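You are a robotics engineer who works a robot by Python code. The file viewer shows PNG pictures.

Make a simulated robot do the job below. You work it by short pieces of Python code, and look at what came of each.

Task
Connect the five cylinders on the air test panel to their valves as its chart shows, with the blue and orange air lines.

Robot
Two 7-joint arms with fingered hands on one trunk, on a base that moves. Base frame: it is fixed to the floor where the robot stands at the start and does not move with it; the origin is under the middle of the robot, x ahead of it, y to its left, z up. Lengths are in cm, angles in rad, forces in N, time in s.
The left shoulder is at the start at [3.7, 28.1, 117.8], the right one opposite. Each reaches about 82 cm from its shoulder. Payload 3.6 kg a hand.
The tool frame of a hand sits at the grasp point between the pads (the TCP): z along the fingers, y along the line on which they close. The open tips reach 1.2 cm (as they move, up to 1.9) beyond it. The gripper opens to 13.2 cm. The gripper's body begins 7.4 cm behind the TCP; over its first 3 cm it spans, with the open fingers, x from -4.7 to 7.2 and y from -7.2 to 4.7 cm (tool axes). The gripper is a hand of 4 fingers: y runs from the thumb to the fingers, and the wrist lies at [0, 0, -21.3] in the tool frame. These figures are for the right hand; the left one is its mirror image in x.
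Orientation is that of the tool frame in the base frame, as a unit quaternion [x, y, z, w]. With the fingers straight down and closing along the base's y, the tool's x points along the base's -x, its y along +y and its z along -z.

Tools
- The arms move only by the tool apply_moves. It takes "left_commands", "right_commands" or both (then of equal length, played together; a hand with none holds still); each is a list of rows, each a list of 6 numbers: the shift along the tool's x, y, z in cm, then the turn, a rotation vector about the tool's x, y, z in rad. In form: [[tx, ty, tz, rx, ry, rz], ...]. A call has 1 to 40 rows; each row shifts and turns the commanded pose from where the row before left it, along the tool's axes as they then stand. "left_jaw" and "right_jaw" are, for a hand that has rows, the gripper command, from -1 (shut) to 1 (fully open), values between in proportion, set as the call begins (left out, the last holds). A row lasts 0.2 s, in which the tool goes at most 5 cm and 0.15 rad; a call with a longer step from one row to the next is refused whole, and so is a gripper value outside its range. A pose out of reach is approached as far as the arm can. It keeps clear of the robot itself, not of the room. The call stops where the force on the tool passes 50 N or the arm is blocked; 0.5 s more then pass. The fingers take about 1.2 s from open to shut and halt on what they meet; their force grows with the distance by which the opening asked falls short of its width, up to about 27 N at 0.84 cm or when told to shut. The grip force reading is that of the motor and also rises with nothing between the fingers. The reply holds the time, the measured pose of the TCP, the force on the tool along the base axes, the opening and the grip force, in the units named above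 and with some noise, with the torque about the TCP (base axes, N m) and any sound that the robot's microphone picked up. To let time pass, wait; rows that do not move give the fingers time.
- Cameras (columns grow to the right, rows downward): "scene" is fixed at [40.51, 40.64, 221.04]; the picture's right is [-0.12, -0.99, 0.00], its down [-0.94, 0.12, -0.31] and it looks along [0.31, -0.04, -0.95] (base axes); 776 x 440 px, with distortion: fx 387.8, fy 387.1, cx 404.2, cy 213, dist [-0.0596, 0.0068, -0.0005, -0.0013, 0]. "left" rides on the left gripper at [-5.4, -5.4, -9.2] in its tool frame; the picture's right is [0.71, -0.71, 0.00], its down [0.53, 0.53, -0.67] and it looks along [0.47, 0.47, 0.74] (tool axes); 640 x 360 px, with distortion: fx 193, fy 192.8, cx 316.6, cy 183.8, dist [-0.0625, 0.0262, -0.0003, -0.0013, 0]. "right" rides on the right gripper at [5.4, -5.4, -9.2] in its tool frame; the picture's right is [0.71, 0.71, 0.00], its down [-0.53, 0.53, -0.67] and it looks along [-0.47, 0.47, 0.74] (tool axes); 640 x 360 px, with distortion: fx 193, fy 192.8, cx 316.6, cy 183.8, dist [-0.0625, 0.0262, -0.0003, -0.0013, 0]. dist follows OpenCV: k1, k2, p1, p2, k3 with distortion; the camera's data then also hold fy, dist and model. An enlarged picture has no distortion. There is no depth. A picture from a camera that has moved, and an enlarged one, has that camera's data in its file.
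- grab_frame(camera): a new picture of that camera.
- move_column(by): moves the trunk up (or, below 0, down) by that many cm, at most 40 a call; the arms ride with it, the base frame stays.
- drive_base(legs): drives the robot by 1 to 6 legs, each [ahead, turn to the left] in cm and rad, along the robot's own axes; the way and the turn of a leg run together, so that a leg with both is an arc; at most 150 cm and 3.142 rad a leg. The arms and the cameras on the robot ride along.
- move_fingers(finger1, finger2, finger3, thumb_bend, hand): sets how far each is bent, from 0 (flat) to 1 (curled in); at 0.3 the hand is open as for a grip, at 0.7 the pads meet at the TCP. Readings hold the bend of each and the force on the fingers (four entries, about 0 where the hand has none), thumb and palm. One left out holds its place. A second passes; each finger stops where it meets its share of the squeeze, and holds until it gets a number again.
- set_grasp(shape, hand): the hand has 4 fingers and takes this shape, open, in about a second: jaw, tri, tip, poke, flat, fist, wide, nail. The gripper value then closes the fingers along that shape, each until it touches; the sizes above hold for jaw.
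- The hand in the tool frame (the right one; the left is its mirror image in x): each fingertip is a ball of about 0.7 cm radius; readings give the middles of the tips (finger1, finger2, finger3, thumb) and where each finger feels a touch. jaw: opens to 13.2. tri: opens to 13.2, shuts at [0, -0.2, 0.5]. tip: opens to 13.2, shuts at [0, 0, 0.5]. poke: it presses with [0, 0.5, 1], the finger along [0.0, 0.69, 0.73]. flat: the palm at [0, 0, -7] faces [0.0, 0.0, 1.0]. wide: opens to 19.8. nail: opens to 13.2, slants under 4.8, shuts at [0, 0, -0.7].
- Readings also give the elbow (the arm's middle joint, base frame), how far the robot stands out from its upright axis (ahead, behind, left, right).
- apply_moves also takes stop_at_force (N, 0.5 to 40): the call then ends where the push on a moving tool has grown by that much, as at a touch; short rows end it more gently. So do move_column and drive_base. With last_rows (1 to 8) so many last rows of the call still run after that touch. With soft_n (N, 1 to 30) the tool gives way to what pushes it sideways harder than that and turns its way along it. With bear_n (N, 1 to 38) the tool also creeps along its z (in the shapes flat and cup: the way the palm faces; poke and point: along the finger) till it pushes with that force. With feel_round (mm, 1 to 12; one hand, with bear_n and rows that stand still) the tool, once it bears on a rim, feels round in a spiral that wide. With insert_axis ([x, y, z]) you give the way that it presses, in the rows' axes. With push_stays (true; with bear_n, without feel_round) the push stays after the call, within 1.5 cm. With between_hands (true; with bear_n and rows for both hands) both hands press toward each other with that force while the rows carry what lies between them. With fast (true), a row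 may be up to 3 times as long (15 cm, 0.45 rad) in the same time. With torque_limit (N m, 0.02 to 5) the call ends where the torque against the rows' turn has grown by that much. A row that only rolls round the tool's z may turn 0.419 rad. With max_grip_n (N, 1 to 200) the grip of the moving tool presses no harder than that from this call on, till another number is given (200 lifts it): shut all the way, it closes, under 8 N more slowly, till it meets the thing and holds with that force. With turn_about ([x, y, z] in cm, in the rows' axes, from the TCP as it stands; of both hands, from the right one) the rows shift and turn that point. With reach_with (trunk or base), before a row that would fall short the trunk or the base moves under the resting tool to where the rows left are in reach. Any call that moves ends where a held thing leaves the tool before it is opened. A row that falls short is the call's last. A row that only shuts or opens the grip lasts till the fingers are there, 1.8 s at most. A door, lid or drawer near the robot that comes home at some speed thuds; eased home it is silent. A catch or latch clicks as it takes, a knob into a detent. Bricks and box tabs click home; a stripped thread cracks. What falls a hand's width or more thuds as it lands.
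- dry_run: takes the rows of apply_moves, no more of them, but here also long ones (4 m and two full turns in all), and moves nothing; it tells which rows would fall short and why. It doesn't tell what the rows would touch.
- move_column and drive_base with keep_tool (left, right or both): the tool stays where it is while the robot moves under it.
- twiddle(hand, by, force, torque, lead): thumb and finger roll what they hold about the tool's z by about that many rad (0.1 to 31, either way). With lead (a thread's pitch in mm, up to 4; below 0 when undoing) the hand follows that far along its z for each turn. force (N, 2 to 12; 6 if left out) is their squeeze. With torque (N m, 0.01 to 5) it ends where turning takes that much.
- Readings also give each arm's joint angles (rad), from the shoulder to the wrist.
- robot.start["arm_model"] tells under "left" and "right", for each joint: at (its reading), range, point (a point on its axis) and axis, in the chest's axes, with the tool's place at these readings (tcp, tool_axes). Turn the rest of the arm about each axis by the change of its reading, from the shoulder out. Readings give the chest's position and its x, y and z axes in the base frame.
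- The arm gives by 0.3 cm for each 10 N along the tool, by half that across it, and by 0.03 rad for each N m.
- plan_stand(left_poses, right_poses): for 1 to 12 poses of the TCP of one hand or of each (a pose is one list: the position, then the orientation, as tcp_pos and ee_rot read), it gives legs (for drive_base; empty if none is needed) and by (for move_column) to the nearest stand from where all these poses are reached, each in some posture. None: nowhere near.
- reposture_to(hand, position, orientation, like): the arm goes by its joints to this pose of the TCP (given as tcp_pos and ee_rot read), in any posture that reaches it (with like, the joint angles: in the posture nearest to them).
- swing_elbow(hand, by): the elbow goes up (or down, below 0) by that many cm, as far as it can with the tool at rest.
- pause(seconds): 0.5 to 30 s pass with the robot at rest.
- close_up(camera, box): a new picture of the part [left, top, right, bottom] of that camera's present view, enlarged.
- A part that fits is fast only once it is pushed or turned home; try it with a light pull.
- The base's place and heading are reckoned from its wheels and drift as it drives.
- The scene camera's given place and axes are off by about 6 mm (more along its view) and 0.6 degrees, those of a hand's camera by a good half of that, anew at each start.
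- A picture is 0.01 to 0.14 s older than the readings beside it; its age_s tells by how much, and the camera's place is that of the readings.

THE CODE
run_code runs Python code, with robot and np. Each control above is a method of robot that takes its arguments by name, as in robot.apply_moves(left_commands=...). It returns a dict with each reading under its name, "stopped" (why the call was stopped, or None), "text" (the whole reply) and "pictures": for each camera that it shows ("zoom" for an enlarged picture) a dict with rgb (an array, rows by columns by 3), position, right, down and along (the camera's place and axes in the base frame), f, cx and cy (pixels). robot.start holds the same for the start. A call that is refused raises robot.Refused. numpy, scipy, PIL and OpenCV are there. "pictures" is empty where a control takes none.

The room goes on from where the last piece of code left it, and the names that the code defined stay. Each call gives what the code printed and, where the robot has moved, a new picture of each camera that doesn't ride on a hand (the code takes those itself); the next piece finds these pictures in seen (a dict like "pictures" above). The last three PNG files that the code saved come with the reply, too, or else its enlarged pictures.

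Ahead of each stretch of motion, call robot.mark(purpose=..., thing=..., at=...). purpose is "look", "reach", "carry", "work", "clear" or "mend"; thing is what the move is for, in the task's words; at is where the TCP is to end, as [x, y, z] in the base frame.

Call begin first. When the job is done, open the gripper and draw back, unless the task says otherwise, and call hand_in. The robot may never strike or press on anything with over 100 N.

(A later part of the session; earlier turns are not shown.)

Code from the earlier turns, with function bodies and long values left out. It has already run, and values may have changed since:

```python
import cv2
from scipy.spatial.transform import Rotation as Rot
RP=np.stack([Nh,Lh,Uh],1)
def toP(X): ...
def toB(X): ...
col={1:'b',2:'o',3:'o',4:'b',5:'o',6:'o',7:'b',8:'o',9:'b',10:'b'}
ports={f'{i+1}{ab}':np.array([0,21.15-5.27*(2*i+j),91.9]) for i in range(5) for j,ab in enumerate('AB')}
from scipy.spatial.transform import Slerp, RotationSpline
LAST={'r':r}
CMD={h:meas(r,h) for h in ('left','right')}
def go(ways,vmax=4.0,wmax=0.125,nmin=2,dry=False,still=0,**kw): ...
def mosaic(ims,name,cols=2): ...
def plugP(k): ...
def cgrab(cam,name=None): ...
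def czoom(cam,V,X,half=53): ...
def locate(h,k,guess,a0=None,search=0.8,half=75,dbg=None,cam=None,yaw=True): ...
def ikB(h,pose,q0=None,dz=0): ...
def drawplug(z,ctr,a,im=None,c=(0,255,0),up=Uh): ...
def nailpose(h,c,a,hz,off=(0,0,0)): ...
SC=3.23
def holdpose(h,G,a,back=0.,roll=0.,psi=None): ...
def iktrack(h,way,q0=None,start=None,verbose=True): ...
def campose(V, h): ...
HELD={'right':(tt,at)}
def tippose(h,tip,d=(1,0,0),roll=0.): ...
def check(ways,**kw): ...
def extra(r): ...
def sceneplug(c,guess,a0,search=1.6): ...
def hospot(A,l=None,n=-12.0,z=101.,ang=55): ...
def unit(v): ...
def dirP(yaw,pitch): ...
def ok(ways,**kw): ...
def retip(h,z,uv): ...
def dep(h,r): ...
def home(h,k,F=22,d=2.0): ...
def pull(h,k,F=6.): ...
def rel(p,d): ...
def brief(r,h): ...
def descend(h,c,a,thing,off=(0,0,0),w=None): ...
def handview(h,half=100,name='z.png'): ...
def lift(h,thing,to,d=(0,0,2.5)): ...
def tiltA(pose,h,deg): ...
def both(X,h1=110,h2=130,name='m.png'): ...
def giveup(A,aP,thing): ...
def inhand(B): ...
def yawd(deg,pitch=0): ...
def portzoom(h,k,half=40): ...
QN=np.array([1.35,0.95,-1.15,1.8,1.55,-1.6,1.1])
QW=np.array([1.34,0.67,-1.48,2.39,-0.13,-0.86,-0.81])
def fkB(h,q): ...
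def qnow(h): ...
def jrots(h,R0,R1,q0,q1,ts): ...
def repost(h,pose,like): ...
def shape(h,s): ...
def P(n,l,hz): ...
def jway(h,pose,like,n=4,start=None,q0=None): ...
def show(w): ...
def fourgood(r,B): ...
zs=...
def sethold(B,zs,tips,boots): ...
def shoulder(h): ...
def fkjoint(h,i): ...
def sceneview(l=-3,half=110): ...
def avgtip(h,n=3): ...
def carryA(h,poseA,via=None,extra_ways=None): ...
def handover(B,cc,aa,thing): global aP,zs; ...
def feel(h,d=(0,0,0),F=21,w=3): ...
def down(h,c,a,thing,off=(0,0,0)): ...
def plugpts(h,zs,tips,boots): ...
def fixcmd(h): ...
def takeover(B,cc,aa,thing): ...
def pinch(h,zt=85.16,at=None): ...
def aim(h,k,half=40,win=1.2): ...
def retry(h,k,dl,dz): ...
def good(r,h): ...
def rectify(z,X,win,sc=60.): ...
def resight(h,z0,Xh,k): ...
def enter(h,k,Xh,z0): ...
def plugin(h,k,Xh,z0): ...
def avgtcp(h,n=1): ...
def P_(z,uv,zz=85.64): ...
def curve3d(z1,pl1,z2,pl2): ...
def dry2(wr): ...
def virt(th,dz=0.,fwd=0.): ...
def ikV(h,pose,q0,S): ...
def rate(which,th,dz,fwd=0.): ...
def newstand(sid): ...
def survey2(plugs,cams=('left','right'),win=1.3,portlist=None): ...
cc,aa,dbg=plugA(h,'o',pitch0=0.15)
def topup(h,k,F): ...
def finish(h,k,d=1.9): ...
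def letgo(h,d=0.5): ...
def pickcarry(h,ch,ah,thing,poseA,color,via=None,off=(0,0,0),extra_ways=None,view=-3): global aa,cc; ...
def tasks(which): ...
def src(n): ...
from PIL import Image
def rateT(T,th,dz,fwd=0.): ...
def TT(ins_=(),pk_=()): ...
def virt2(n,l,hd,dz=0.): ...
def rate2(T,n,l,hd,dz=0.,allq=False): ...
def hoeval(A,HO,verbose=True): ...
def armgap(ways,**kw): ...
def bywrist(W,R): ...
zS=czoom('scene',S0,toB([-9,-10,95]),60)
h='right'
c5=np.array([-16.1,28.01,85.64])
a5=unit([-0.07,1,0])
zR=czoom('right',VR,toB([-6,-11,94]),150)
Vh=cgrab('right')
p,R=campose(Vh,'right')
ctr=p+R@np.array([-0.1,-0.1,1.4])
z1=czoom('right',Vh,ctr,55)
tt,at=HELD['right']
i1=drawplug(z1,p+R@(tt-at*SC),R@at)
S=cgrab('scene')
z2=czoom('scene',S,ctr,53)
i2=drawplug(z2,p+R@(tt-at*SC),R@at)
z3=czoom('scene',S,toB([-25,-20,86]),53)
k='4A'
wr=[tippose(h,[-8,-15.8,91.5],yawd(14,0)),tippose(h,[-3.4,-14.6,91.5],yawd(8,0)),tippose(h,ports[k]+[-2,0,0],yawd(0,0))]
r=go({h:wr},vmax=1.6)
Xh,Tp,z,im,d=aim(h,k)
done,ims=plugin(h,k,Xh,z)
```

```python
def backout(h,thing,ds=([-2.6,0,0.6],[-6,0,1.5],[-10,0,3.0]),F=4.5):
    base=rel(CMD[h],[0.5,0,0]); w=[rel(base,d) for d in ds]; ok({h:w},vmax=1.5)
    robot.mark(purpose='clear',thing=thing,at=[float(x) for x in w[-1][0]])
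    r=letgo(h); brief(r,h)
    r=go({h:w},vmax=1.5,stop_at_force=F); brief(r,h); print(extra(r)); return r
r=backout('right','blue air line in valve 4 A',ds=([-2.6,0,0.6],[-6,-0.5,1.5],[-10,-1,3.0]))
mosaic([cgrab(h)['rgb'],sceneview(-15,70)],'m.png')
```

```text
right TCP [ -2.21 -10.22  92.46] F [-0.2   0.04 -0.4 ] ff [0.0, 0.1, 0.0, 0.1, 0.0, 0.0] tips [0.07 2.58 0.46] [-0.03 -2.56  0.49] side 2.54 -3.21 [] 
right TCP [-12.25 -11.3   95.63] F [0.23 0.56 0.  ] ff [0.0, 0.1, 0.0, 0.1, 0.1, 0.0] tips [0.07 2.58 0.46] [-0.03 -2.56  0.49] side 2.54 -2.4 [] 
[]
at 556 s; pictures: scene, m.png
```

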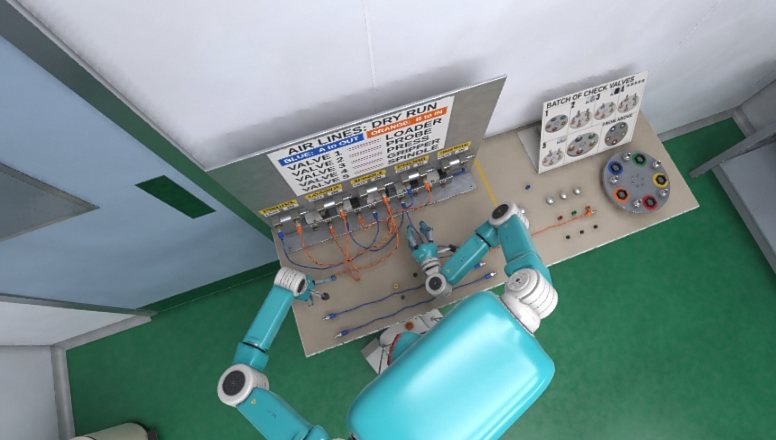

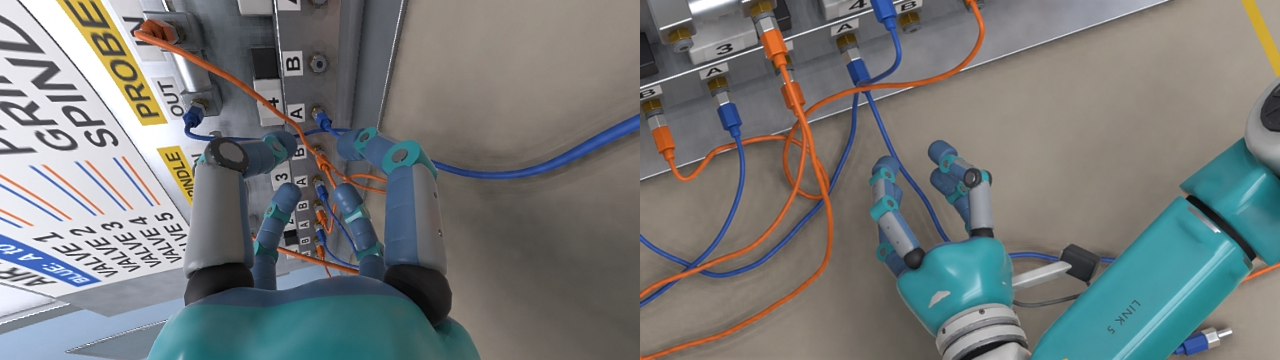

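```python
fixcmd('right')
dbg=[]; res=locate('left',5,c5,a0=a5,search=1.2,dbg=dbg); print(res,col[5])
HO=dict(l=18,n=-22,z=102,ang=70); poseA,G,pW=hoeval('left',HO)
S=cgrab('scene'); z=czoom('scene',S,toB([-15,15,86]),70); Image.fromarray(z['rgb']).save('s.png')
mosaic([dbg[0],cgrab('left')['rgb']],'m.png')
print(toP(pW[0]),toP(pW[0]-pW[1]@np.array([0,0,21.3])),toP(CMD['right'][0]-CMD['right'][1]@np.array([0,0,21.3])))
```

```text
right cmd offset [ 0.2  -0.21  0.08]
(array([-15.96,  28.07,  85.64]), array([-0.06,  1.  ,  0.  ]), 0.98) o
{'l': 18, 'n': -22, 'z': 102, 'ang': 70}  A e0.0 q2 0.60 q4 1.72 q6 -1.23| Aup e0.0 q2 0.72 q4 1.70 q6 -1.30| W e0.0 q2 0.80 q4 2.47 q6 -0.94| G e0.0 q2 0.60 q4 2.13 q6 -0.88| elbowB [-18. -29. 113.]
[-25.75   7.7  105.84] [-32.6  -11.11 113.13] [-32.73 -10.85 101.08]
at 556 s; pictures: s.png, m.png
```

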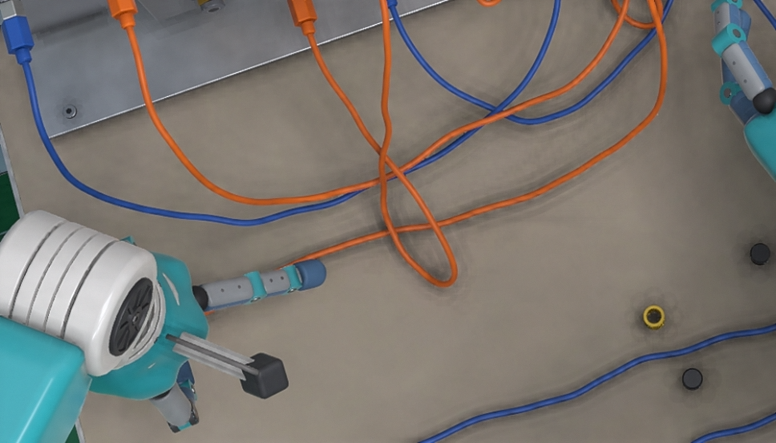

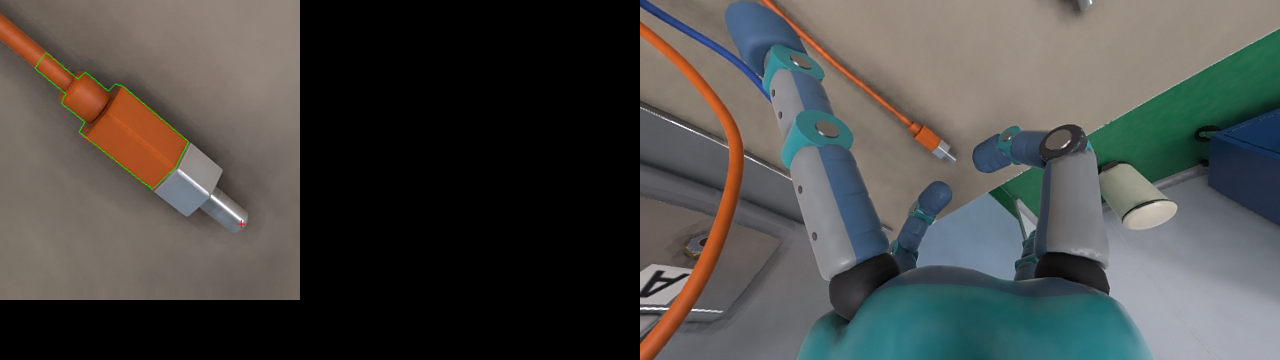

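```python
HO=dict(l=18,n=-22.5,z=102,ang=70); poseA,G,pW=hoeval('left',HO)
sr=Slerp([0,1],Rot.from_matrix([CMD['right'][1],pW[1]]))
wr=[bywrist([-34,-11,107],sr(0.15).as_matrix()),bywrist([-33.3,-11,111],sr(0.6).as_matrix()),pW]
print(check({'right':wr}),[toP(w[0]).round(1) for w in wr]); iktrack('right',wr)
ch,ah,_=res
ok({'right':wr})
done=pickcarry('left',ch,ah,'orange air line (free plug, for valve 5 B)',poseA,'o',via=[np.array([-29,28,91.]),np.array([-28,23,97.5])],extra_ways={'right':wr},view=8); print(done)
```

```text
{'l': 18, 'n': -22.5, 'z': 102, 'ang': 70}  A e0.0 q2 0.61 q4 1.74 q6 -1.23| Aup e0.0 q2 0.73 q4 1.73 q6 -1.30| W e0.0 q2 0.82 q4 2.48 q6 -0.99| G e0.0 q2 0.59 q4 2.14 q6 -0.89| elbowB [-18. -29. 112.]
every row is in reach [array([-13.7,  -7.8, 101.3]), array([-18. ,   2.3, 104.4]), array([-26.3,   7.7, 105.8])]
right err 0.00 min|q6| 1.93 [ 0.71  0.77 -1.59  2.32 -0.59 -1.93 -0.59] elbow [-20.41 -36.11 111.82]
right err 0.00 min|q6| 1.50 [ 0.91  0.8  -1.67  2.42 -0.48 -1.5  -0.7 ] elbow [-16.9  -34.22 116.5 ]
right err 0.00 min|q6| 1.10 [ 1.07  0.81 -1.75  2.48 -0.42 -1.1  -0.75] elbow [-14.9  -32.47 120.26]
left TCP [-15.99  29.32  85.4 ] F [-0.04 -0.2   0.5 ] ff [0.0, 0.0, 0.1, 0.0, 0.0, 0.0] tips [-0.02  1.84 -0.68] [-0.01 -1.77 -0.74] side -9.52 9.2 [] 
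tcp [-15.89  29.32  85.47] move [-0.16  0.03 -0.31]
left TCP [-16.38  29.44  85.06] F [-0.33 -0.54  1.5 ] ff [0.1, 4.9, 1.1, 0.1, 5.1, 0.0] tips [ 0.01  1.19 -0.69] [ 0.03 -1.04 -0.74] side -9.36 8.54 [] 
[None, [0.0, 0.86, -0.59], [7.99, -0.03, 0.04], [0.03, -0.76, -0.55]]
left TCP [-16.27  29.29  87.62] F [-0.54 -1.01 -0.9 ] ff [0.1, 3.7, 0.0, 0.1, 3.8, 0.0] tips [ 0.01  1.19 -0.69] [ 0.03 -1.24 -0.74] side -8.59 8.4 [] 
[None, [0.02, 0.94, -0.51], None, [0.05, -0.66, -0.51]]
left TCP [-22.66  17.7  101.88] F [ 0.55  0.18 -0.2 ] ff [0.0, 4.2, 0.0, 0.0, 4.1, 0.0] tips [ 0.05  1.09 -0.67] [ 0.06 -1.09 -0.67] side -7.79 7.91 [] 
A-held: centre [-23.06  16.67 102.32] yaw/pitch [70.73  3.26] q 5.59 shift [0.11 0.04] pinch at s=1.91
True
at 566 s; pictures: scene, m.png
```

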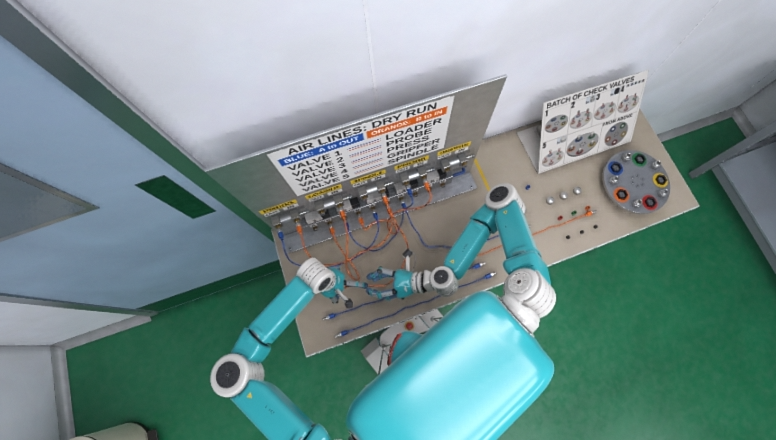

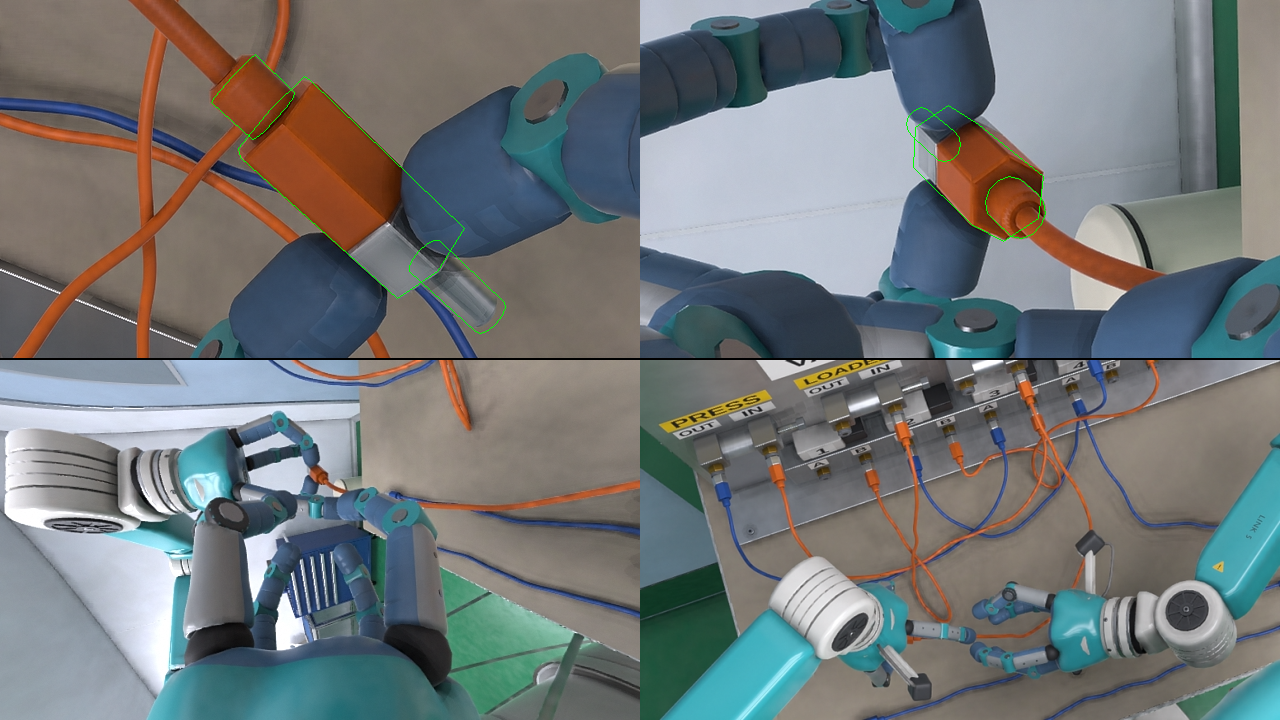

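```python
print(handover('right',cc,aa,'orange air line (plug for valve 5 B)'))
```

```text
pre-grasp error [ 0.04  0.01 -0.01]
right TCP [-23.53  16.03 102.37] F [-0.62 -0.47 -0.9 ] ff [0.0, 0.2, 0.0, 0.0, 0.0, 0.0] tips [-0.12  1.81  0.24] [ 0.   -2.05  0.45] side 1.77 -1.87 [] 
left TCP [-22.68  17.72 101.87] F [-0.08 -0.8  -0.5 ] ff [0.1, 4.2, 0.0, 0.0, 4.1, 0.1] tips [ 0.05  1.09 -0.67] [ 0.06 -1.09 -0.67] side -7.79 7.91 [] 
right TCP [-23.54  16.03 102.34] F [0.54 1.93 2.  ] ff [11.1, 9.9, 9.2, 0.0, 9.4, 0.0] tips [-0.04  0.93  0.49] [ 0.03 -1.29  0.29] side 1.36 -0.97 [] 
left TCP [-22.69  17.71 101.83] F [-0.84 -1.45 -2.  ] ff [0.0, 3.4, 0.0, 0.0, 3.5, 0.0] tips [ 0.    1.16 -0.7 ] [ 0.06 -1.09 -0.67] side -8.05 8.14 [] 
[[1.36, 0.0, 0.51], [-0.04, 0.93, 0.49], [-0.97, -0.05, 0.5], [0.03, -1.29, 0.29]]
right TCP [-23.5   15.98 102.26] F [0.19 0.37 0.1 ] ff [11.6, 10.3, 9.3, 0.0, 9.0, 0.1] tips [-0.03  0.88  0.42] [ 0.03 -1.29  0.29] side 1.36 -0.76 [] 
left TCP [-21.22  21.62 108.99] F [-0.09 -0.39  0.  ] ff [0.0, 0.1, 0.0, 0.0, 0.0, 0.1] tips [ 0.02  1.98 -0.69] [-0.02 -2.01 -0.7 ] side -9.45 9.61 [] 
True
at 573 s; pictures: scene, m.png
```

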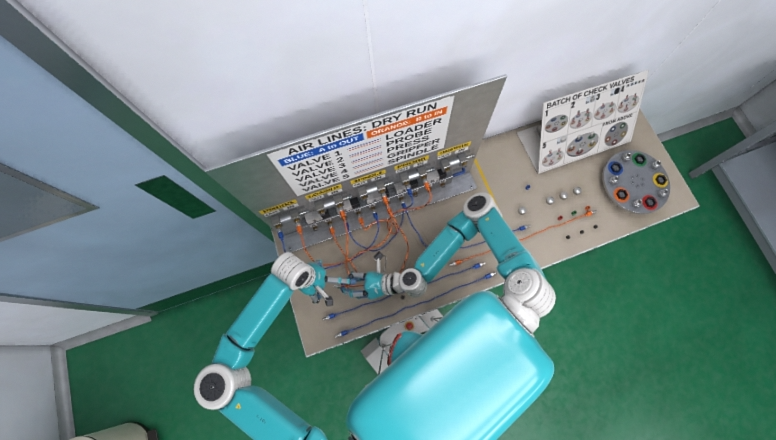

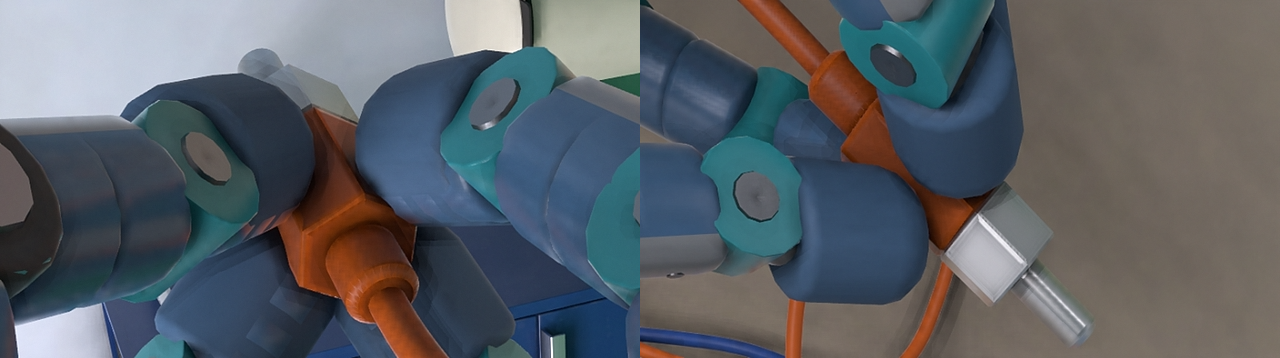

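```python
h='right'; k='5B'
ims=sethold(h,zs,[(260,70),(438,331)],[(384,296),(182,65)])
wr=[tippose(h,[-19.5,9,104],yawd(70,-2)),tippose(h,[-17,-4,103.5],yawd(66,-2)),tippose(h,[-15,-15,101],yawd(48,0)),tippose(h,[-11,-24,96],yawd(20,0)),tippose(h,ports[k]+[-5,0,0.8],yawd(4,0)),tippose(h,ports[k]+[-2,0,0])]
print(check({h:wr+[tippose(h,ports[k]+[2.5,0,0])]},vmax=3.2)); iktrack(h,wr)
mosaic(ims+[cgrab('right')['rgb'],sceneview(0,80)],'m.png')
```

```text
tip [-22.02  19.11 102.  ] yaw/pitch [70.94 -0.47] tool tip [-0.49 -0.88  3.53] a [-0.22 -0.22  0.95] shift [-0.03  0.28  0.01] res 1.3
every row is in reach
right err 0.00 min|q6| 0.77 [ 0.78  0.97 -1.43  2.38 -0.33 -0.77 -0.97] elbow [-18.81 -39.99 117.15]
right err 0.01 min|q6| 0.48 [ 0.44  1.4  -1.25  2.47 -0.7  -0.48 -0.67] elbow [-26.63 -51.7  123.31]
right err 0.01 min|q6| 0.53 [ 0.07  1.54 -1.16  2.44 -1.16 -0.73 -0.27] elbow [-32.19 -55.31 125.6 ]
right err 0.00 min|q6| 0.82 [-0.04  1.36 -1.15  2.32 -1.01 -1.14 -0.31] elbow [-34.31 -54.99 120.13]
right err 0.00 min|q6| 1.19 [ 0.05  1.17 -1.08  2.15 -0.79 -1.28 -0.38] elbow [-33.03 -52.   114.67]
right err 0.00 min|q6| 1.29 [ 0.12  1.1  -1.05  2.06 -0.71 -1.3  -0.41] elbow [-31.83 -50.41 113.14]
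at 573 s; pictures: scene, m.png
```

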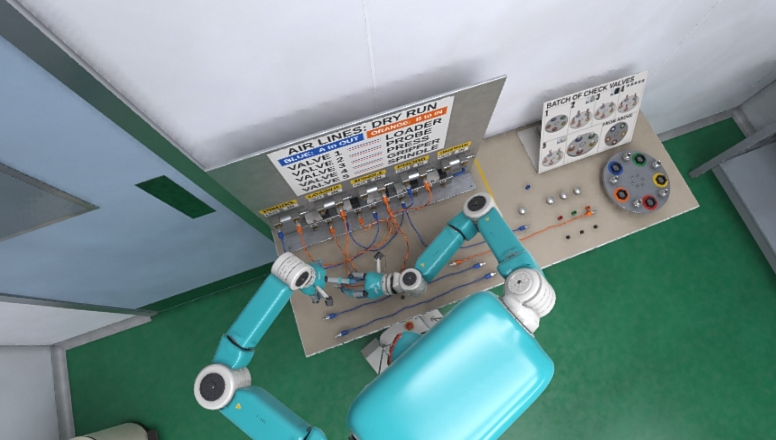

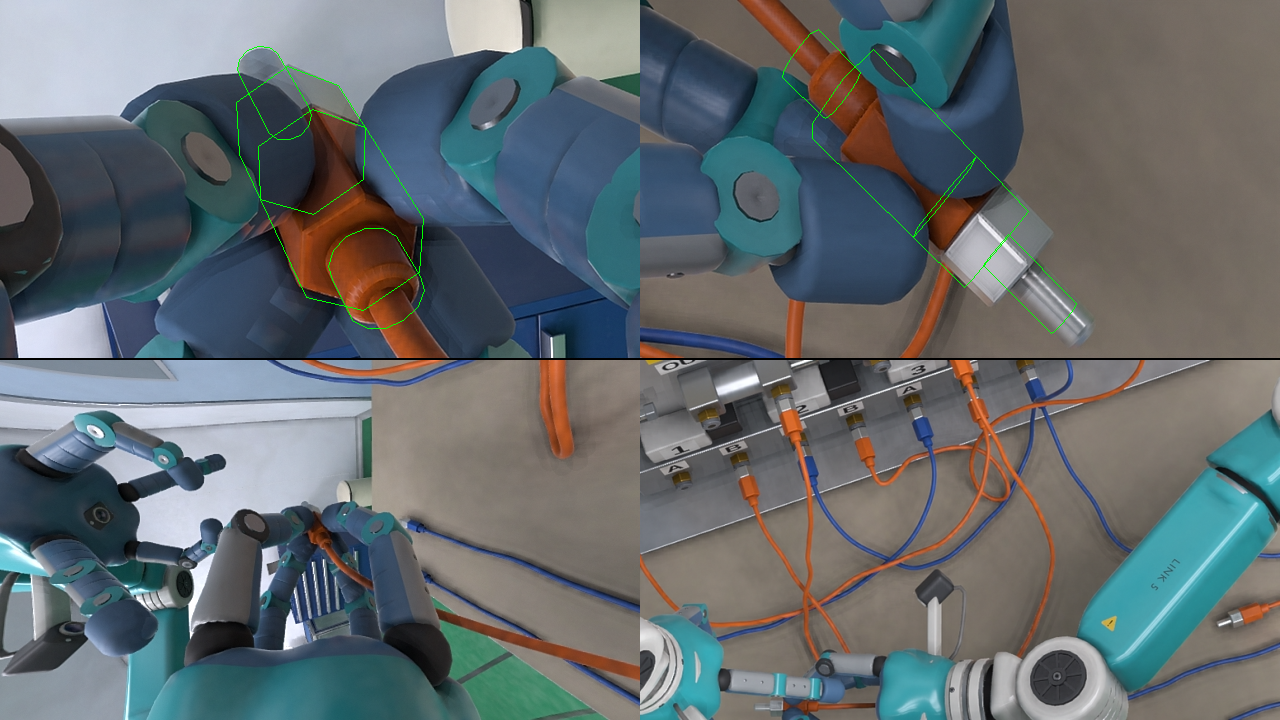

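```python
wr[0]=tippose(h,[-18.5,9.5,105],yawd(70,-2))
ok({h:wr},vmax=3.0)
robot.mark(purpose='carry',thing='orange air line to valve 5 B',at=[float(x) for x in tippose(h,ports[k]+[1.3,0,0])[0]])
r=go({h:wr},vmax=3.0); brief(r,h); print(extra(r),qnow(h))
Xh,Tp,z,im,d=aim(h,k); print(Xh-ports[k],Tp)
mosaic([z['rgb'],im,cgrab(h)['rgb'],sceneview(-12,90)],'m.png')
```

```text
right TCP [ -5.77 -25.88  92.17] F [-0.48 -0.3   0.2 ] ff [12.5, 10.8, 7.5, 0.1, 8.6, 0.1] tips [-0.03  0.88  0.42] [ 0.03 -1.29  0.29] side 1.36 -0.76 [] 
[] [ 0.08  1.08 -1.    2.05 -0.73 -1.27 -0.43]
hole - nominal [-0.    0.07  0.07] sd [0. 0. 0.] score 0.76 tip - hole [-2.1   0.01 -0.15] model tip px [363. 257.]
[-0.    0.07  0.07] [ -2.1  -26.24  91.97]
at 577 s; pictures: scene, m.png
```

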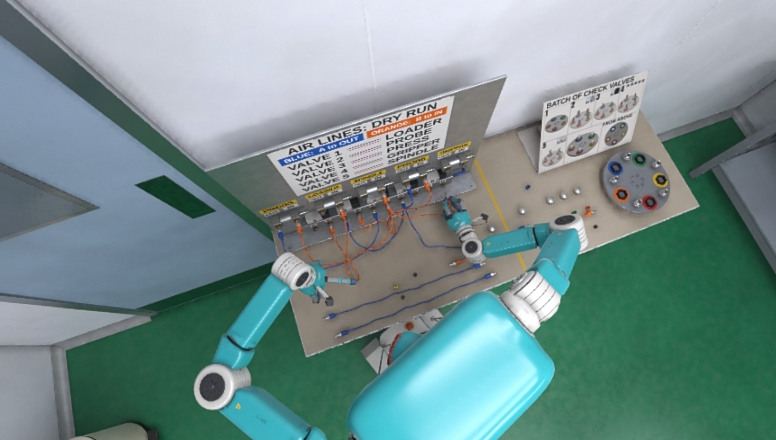

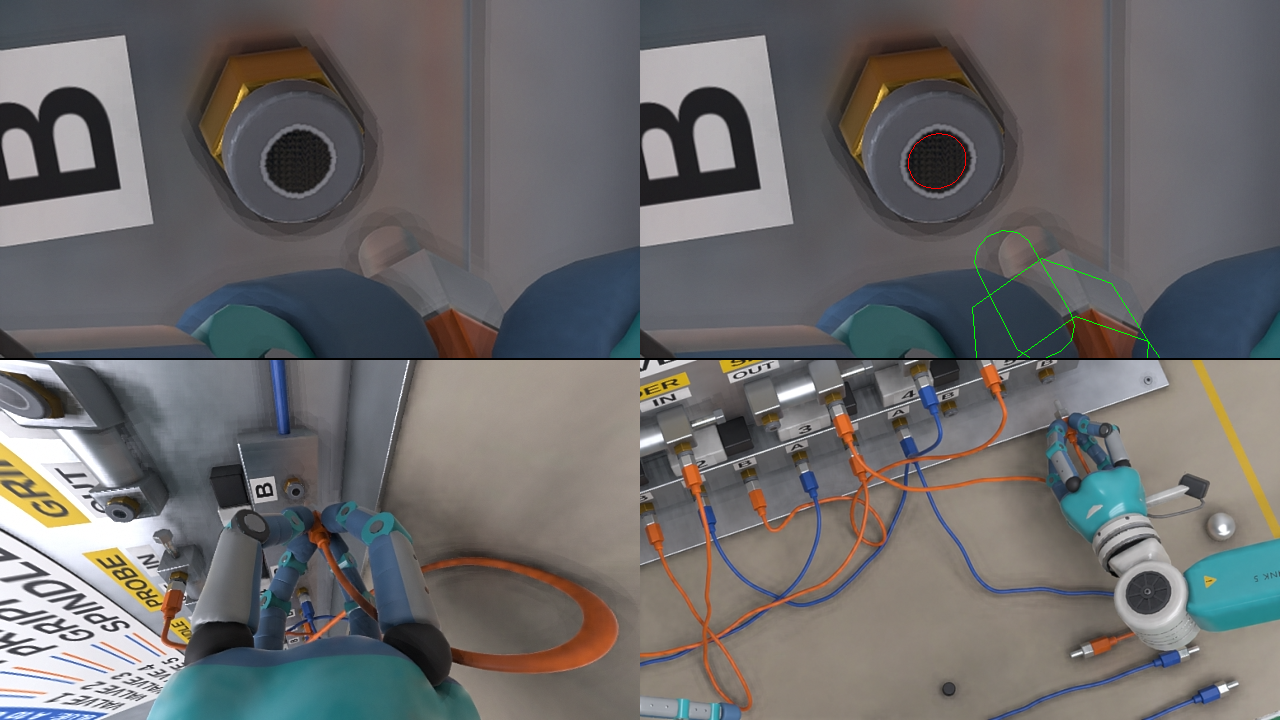

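```python
retip(h,z,(386,254)); done,ims=plugin(h,k,Xh,z); print(done); mosaic(ims+[cgrab(h)['rgb'],sceneview(-15,70)],'m.png')
```

```text
tip moved by [-0.04 -0.02 -0.21]
tip-mouth [-0.76  0.06 -0.1 ] F [ 0.17 -0.14 -0.5 ] stop None []
resight [ 0.   -0.08  0.  ] score 0.95 err [-0.81 -0.02 -0.01]
tip-mouth [ 0.75  0.16 -0.13] F [-9.13 -0.9   0.7 ] stop None []
tip-mouth [ 1.53  0.07 -0.23] F [-22.11  -1.64   4.1 ] stop None ['heard: snap']
tip-mouth [1.28 0.16 0.05] F [ 3.68 -1.86 -0.7 ] stop None []
tip-mouth [1.24 0.16 0.07] F [ 8.05 -1.11 -0.2 ] stop None []
DONE ['1B', '2A', '2B', '3A', '3B', '4A', '5B', 'LOADER_IN', 'PRESS_IN', 'PRESS_OUT', 'PROBE_IN', 'PROBE_OUT', 'SPINDLE_IN']
True
at 584 s; pictures: scene, m.png
```

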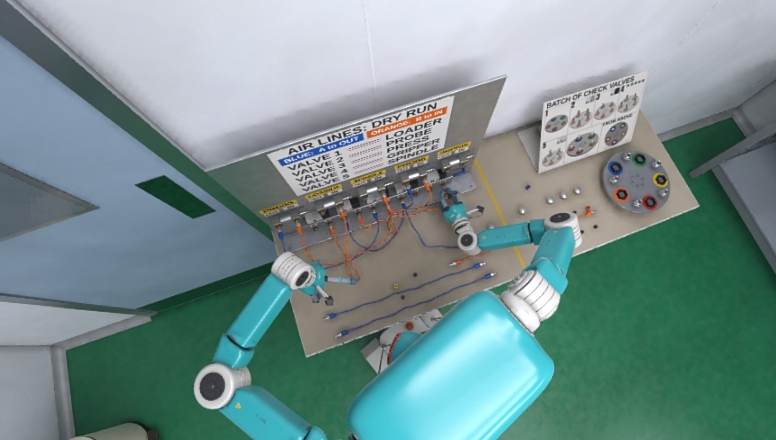

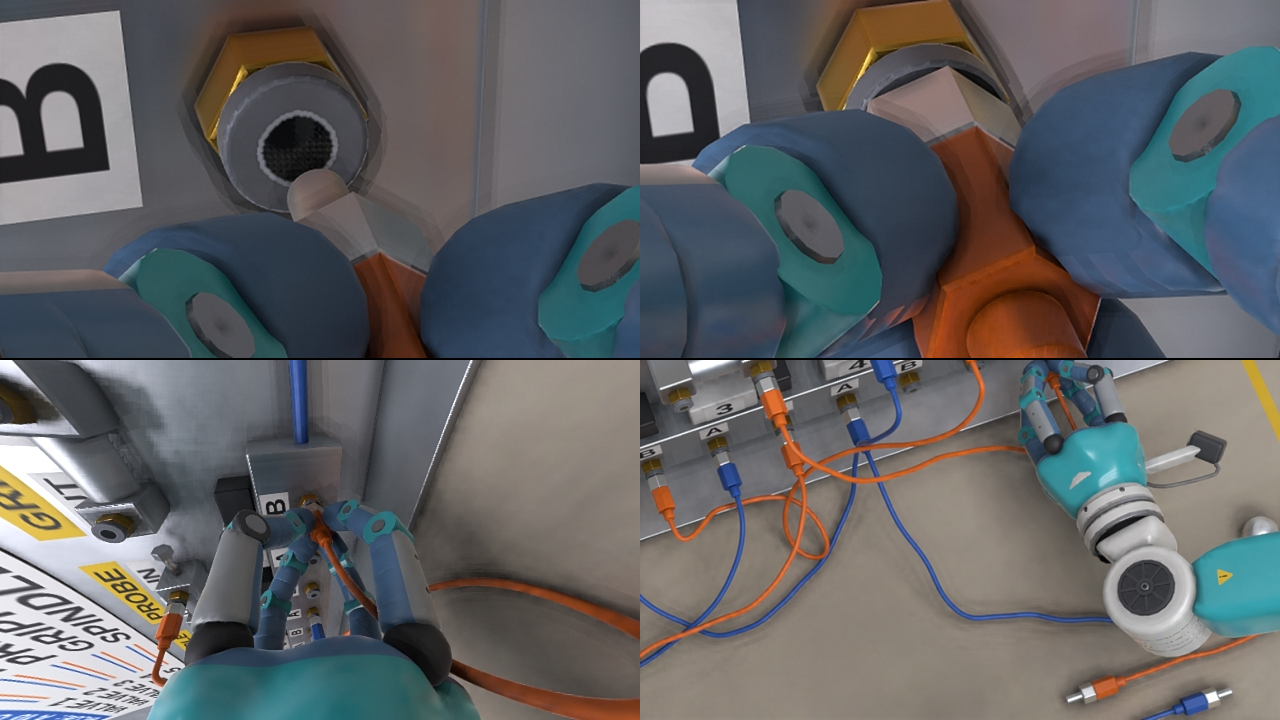

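```python
r=backout('right','orange air line in valve 5 B',ds=([-2.6,0,1.2],[-5,0,3.8],[-7.5,0,6.0]))
for HO in [dict(l=8,n=-24,z=113,ang=60),dict(l=9,n=-23,z=112,ang=60),dict(l=10,n=-24,z=113,ang=66),dict(l=12,n=-25,z=112,ang=66),dict(l=15,n=-25,z=112,ang=66)]: hoeval('right',HO)
c9=plugP((9,'R')); print(c9)
hov=nailpose('right',c9,[0,-1,0],4.2); print(ikB('right',hov,q0=QN)[:2], ikB('right',hov,q0=qnow('right'))[:2])
w=jway('right',hov,QN,n=4); print([toP(x[0]).round(1) for x in w],check({'right':w})); iktrack('right',w)
mosaic([cgrab(h)['rgb'],sceneview(-25,80)],'m.png')
```

```text
right TCP [ -2.47 -25.74  92.18] F [ 0.09  0.39 -0.7 ] ff [0.0, 0.1, 0.0, 0.0, 0.0, 0.0] tips [0.   2.33 0.46] [-0.11 -2.7   0.51] side 2.52 -2.2 [] 
right TCP [ -9.99 -25.75  98.23] F [ 0.16  0.27 -0.6 ] ff [0.1, 0.0, 0.0, 0.1, 0.0, 0.0] tips [0.04 2.54 0.48] [-0.02 -2.57  0.48] side 2.61 -2.67 [] 
[]
{'l': 8, 'n': -24, 'z': 113, 'ang': 60}  A e0.0 q2 0.67 q4 1.98 q6 -1.27| Aup e0.0 q2 0.85 q4 2.00 q6 -1.33| W e0.0 q2 1.33 q4 2.42 q6 0.07| G e0.0 q2 0.96 q4 2.28 q6 -0.22| elbowB [-47.  52. 127.]
{'l': 9, 'n': -23, 'z': 112, 'ang': 60}  A e0.0 q2 0.65 q4 1.92 q6 -1.25| Aup e0.0 q2 0.82 q4 1.95 q6 -1.32| W e0.0 q2 1.33 q4 2.36 q6 0.09| G e0.0 q2 0.97 q4 2.23 q6 -0.15| elbowB [-47.  53. 128.]
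{'l': 10, 'n': -24, 'z': 113, 'ang': 66}  A e0.0 q2 0.62 q4 1.92 q6 -1.23| Aup e0.0 q2 0.79 q4 1.96 q6 -1.34| W e0.0 q2 1.35 q4 2.27 q6 0.32| G e0.0 q2 1.03 q4 2.19 q6 0.08| elbowB [-48.  53. 130.]
{'l': 12, 'n': -25, 'z': 112, 'ang': 66}  A e0.0 q2 0.54 q4 1.87 q6 -1.22| Aup e0.0 q2 0.71 q4 1.93 q6 -1.35| W e0.0 q2 1.39 q4 2.26 q6 0.40| G e0.0 q2 1.09 q4 2.20 q6 0.13| elbowB [-50.  54. 129.]
{'l': 15, 'n': -25, 'z': 112, 'ang': 66}  A e0.0 q2 0.45 q4 1.74 q6 -1.25| Aup e0.0 q2 0.62 q4 1.82 q6 -1.32| W e0.0 q2 1.45 q4 2.20 q6 0.50| G e0.0 q2 1.16 q4 2.18 q6 0.21| elbowB [-52.  55. 130.]
[-29.7  -27.85  85.64]
(array([ 0.25,  1.5 , -1.21,  2.5 ,  0.69, -1.11,  1.64]), np.float64(0.0010301277290926218)) (array([-0.44,  0.98, -0.28,  2.46,  0.68, -1.57,  1.08]), np.float64(0.0016798675963711257))
[array([-12.4, -26.4,  93.5]), array([-17.1, -27.3,  90. ]), array([-23.1, -28.4,  88.5]), array([-29.7, -29.1,  89.2])] every row is in reach
right err 0.00 min|q6| 1.29 [-0.09  1.17 -0.85  2.34 -0.42 -1.29 -0.1 ] elbow [-35.74 -53.25 115.38]
right err 0.00 min|q6| 1.25 [-0.21  1.15 -0.66  2.38 -0.02 -1.25  0.24] elbow [-38.33 -53.94 115.09]
right err 0.00 min|q6| 1.29 [-0.35  1.06 -0.45  2.42  0.36 -1.36  0.59] elbow [-41.93 -54.03 113.87]
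right err 0.00 min|q6| 1.42 [-0.46  0.91 -0.24  2.46  0.66 -1.62  1.02] elbow [-46.37 -52.78 111.43]
at 590 s; pictures: scene, m.png
```

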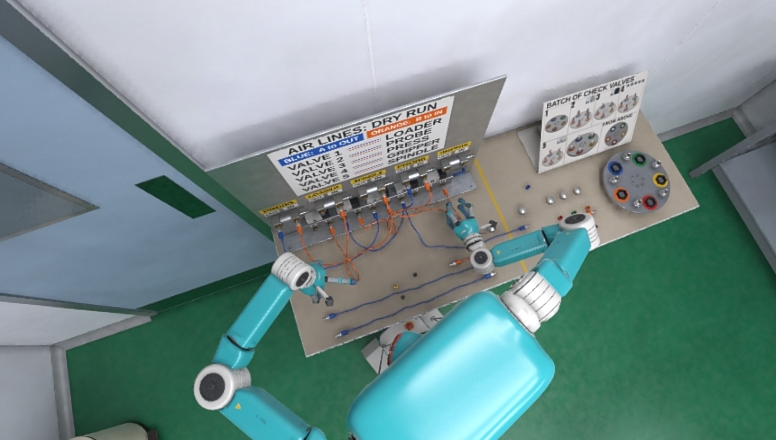

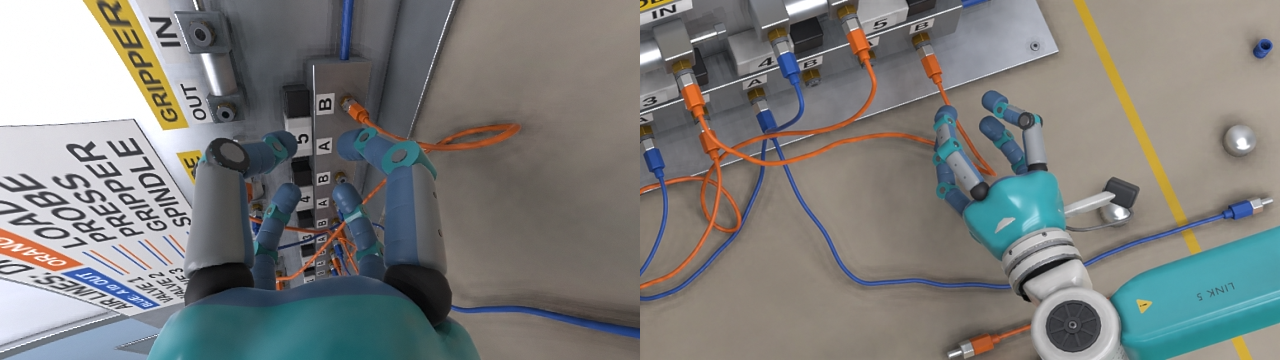

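```python
fixcmd('right')
for HO in [dict(l=11,n=-18,z=113,ang=55),dict(l=11,n=-18,z=113,ang=48),dict(l=10,n=-19,z=112,ang=50)]: hoeval('right',HO)
HO=dict(l=10,n=-18.5,z=112.5,ang=50); poseA,G,pW=hoeval('right',HO)
pP=holdpose('left',G+[0,5,-3],dirP(-55,2),15); print(toP(pW[0]),toP(pP[0]),ikB('left',pP,q0=QW)[:2])
w=jway('right',hov,QN,n=4); wr=[rel(x,[0,0,dz]) for x,dz in zip(w,(2.5,2.5,1.3,0))]
wl=jway('left',pP,QW,n=4); print([toP(x[0]).round(1) for x in wl])
ways={'left':wl,'right':wr}; print(check(ways)); iktrack('left',wl); iktrack('right',wr)
```

```text
right cmd offset [-0.12 -0.02 -0.18]
{'l': 11, 'n': -18, 'z': 113, 'ang': 55}  A e0.0 q2 0.62 q4 1.69 q6 -1.30| Aup e0.0 q2 0.75 q4 1.70 q6 -1.43| W e0.0 q2 1.29 q4 2.27 q6 0.09| G e0.0 q2 0.95 q4 2.11 q6 -0.14| elbowB [-46.  52. 129.]
{'l': 11, 'n': -18, 'z': 113, 'ang': 48}  A e0.0 q2 0.61 q4 1.68 q6 -1.30| Aup e0.0 q2 0.74 q4 1.66 q6 -1.43| W e0.0 q2 1.28 q4 2.40 q6 -0.22| G e0.0 q2 0.93 q4 2.19 q6 -0.36| elbowB [-47.  52. 126.]
{'l': 10, 'n': -19, 'z': 112, 'ang': 50}  A e0.0 q2 0.64 q4 1.75 q6 -1.28| Aup e0.0 q2 0.78 q4 1.74 q6 -1.36| W e0.0 q2 1.26 q4 2.40 q6 -0.20| G e0.0 q2 0.91 q4 2.20 q6 -0.34| elbowB [-47.  52. 125.]
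{'l': 10, 'n': -18.5, 'z': 112.5, 'ang': 50}  A e0.0 q2 0.64 q4 1.74 q6 -1.28| Aup e0.0 q2 0.78 q4 1.72 q6 -1.38| W e0.0 q2 1.26 q4 2.39 q6 -0.19| G e0.0 q2 0.91 q4 2.18 q6 -0.34| elbowB [-47.  52. 125.]
[-25.55  18.4  116.34] [-27.86  28.14 115.22] (array([ 0.86,  1.49, -1.12,  2.22, -0.43,  0.37, -0.62]), np.float64(0.0003846480070241702))
[array([-11.6,  28.2, 110.1]), array([ -9.3,  32.3, 116.3]), array([-15.5,  30.8, 119.7]), array([-27.9,  28.1, 115.2])]
every row is in reach
left err 0.00 min|q6| 1.09 [ 1.22  0.87 -1.13  1.85  1.1  -1.09  0.28] elbow [-45.02  50.77 127.04]
left err 0.00 min|q6| 0.60 [ 1.09  1.07 -1.11  1.97  0.6  -0.6  -0.04] elbow [-51.26  54.43 126.79]
left err 0.00 min|q6| 0.12 [ 0.97  1.28 -1.11  2.1   0.17 -0.12 -0.41] elbow [-57.78  56.66 128.  ]
left err 0.00 min|q6| 0.03 [ 0.98  1.51 -1.26  2.22 -0.27  0.35 -0.78] elbow [-63.46  57.35 132.09]
right err 0.00 min|q6| 1.33 [-0.08  1.22 -0.82  2.42 -0.37 -1.33 -0.12] elbow [-35.28 -53.75 116.69]
right err 0.00 min|q6| 1.30 [-0.21  1.19 -0.62  2.46  0.03 -1.3   0.24] elbow [-37.83 -54.44 116.36]
right err 0.00 min|q6| 1.33 [-0.35  1.08 -0.42  2.46  0.38 -1.39  0.59] elbow [-41.71 -54.29 114.39]
right err 0.00 min|q6| 1.45 [-0.46  0.91 -0.23  2.46  0.66 -1.62  1.02] elbow [-46.39 -52.77 111.42]
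at 590 s; pictures: scene
```

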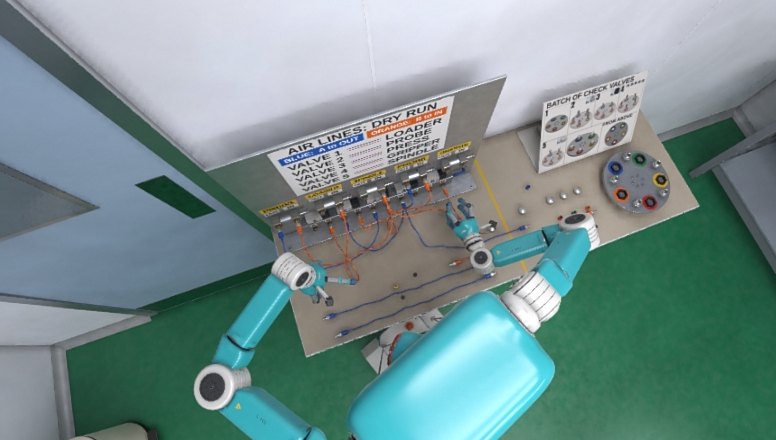

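```python
def direct(h,pose,like,n=4,bump=(0,0,0)):
    w=jway(h,pose,like,n=n); p0=CMD[h][0]
    return [(p0+(pose[0]-p0)*(i+1)/n+RP@np.array(bump,float)*np.sin(np.pi*(i+1)/n),x[1]) for i,x in enumerate(w)]
pP=holdpose('left',[-24,27,108.5],dirP(-42,2),0); print(ikB('left',pP,q0=QW)[:2])
wl=direct('left',pP,QW,bump=(2,1,0)); ways={'left':wl,'right':wr}; print(check(ways)); iktrack('left',wl); print([toP(x[0]).round(1) for x in wl])
```

```text
(array([ 0.87,  1.33, -1.31,  2.21, -0.47, -0.02, -0.67]), np.float64(6.78597809412396e-05))
every row is in reach
left err 0.00 min|q6| 1.31 [ 1.25  0.88 -1.2   2.17  1.03 -1.31  0.54] elbow [-44.91  50.78 127.71]
left err 0.00 min|q6| 1.09 [ 1.1   1.03 -1.36  2.38  0.31 -1.09  0.28] elbow [-50.34  53.85 125.8 ]
left err 0.00 min|q6| 0.65 [ 1.    1.22 -1.49  2.35 -0.32 -0.65 -0.07] elbow [-56.34  56.14 126.24]
left err 0.01 min|q6| 0.03 [ 0.89  1.34 -1.33  2.21 -0.82 -0.03 -0.32] elbow [-60.44  57.02 127.12]
[array([-20.6,  23.8, 108.9]), array([-20.8,  25.5, 108.8]), array([-22.2,  26.6, 108.8]), array([-24.4,  27.3, 108.7])]
at 590 s; pictures: scene
```

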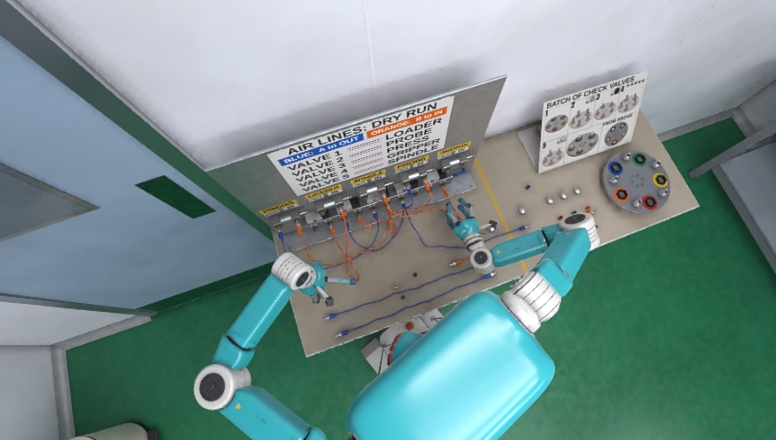

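```python
pP=holdpose('left',[-22.5,27,108.5],dirP(-32,2),0); print(ikB('left',pP,q0=QW)[:2])
wl=direct('left',pP,QW,bump=(1,0.5,0)); ways={'left':wl,'right':wr}; ok(ways)
robot.mark(purpose='reach',thing='blue air line (right plug, for SPINDLE OUT)',at=[float(x) for x in hov[0]])
r=go(ways); brief(r,'right'); brief(r,'left'); print(extra(r),qnow('left'),qnow('right'))
if not r['stopped']:
    shape('left','jaw'); shape('right','nail')
dbg=[]; res=locate('right',9,c9,a0=[0,-1,0],dbg=dbg); print(res,c9)
mosaic([dbg[0],cgrab('right')['rgb'],cgrab('left')['rgb'],sceneview(-15,100)],'m.png')
```

```text
(array([ 0.87,  1.29, -1.32,  2.27, -0.23, -0.29, -0.87]), np.float64(0.0005931647694423791))
right TCP [-29.74 -28.97  89.17] F [-0.17  0.14  0.1 ] ff [0.0, 0.1, 0.0, 0.0, 0.1, 0.0] tips [0.04 2.54 0.48] [-0.02 -2.57  0.48] side 2.61 -2.67 [] 
left TCP [-23.13  27.25 108.53] F [ 0.59 -0.55 -0.1 ] ff [0.0, 0.1, 0.1, 0.1, 0.0, 0.1] tips [ 0.02  1.98 -0.69] [-0.02 -2.01 -0.7 ] side -9.56 9.61 [] 
[] [ 1.06  1.31 -1.55  2.29 -0.54 -0.34 -0.51] [-0.46  0.92 -0.24  2.48  0.67 -1.61  1.03]
left TCP [-23.13  27.25 108.56] F [-0.25  0.26 -0.5 ] ff [0.0, 0.1, 0.1, 0.0, 0.0, 0.0] tips [0.01 7.1  0.62] [-0.01 -7.08  0.61] side -7.41 7.38 [] 
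right TCP [-29.73 -28.98  89.17] F [-0.72 -0.45 -0.6 ] ff [0.1, 0.0, 0.0, 0.0, 0.0, 0.0] tips [0.05 7.04 0.58] [-0.07 -7.05  0.59] side 8.84 -8.93 [] 
(array([-29.41, -28.07,  85.64]), array([-0.02, -1.  ,  0.  ]), 0.93) [-29.7  -27.85  85.64]
at 597 s; pictures: scene, m.png
```

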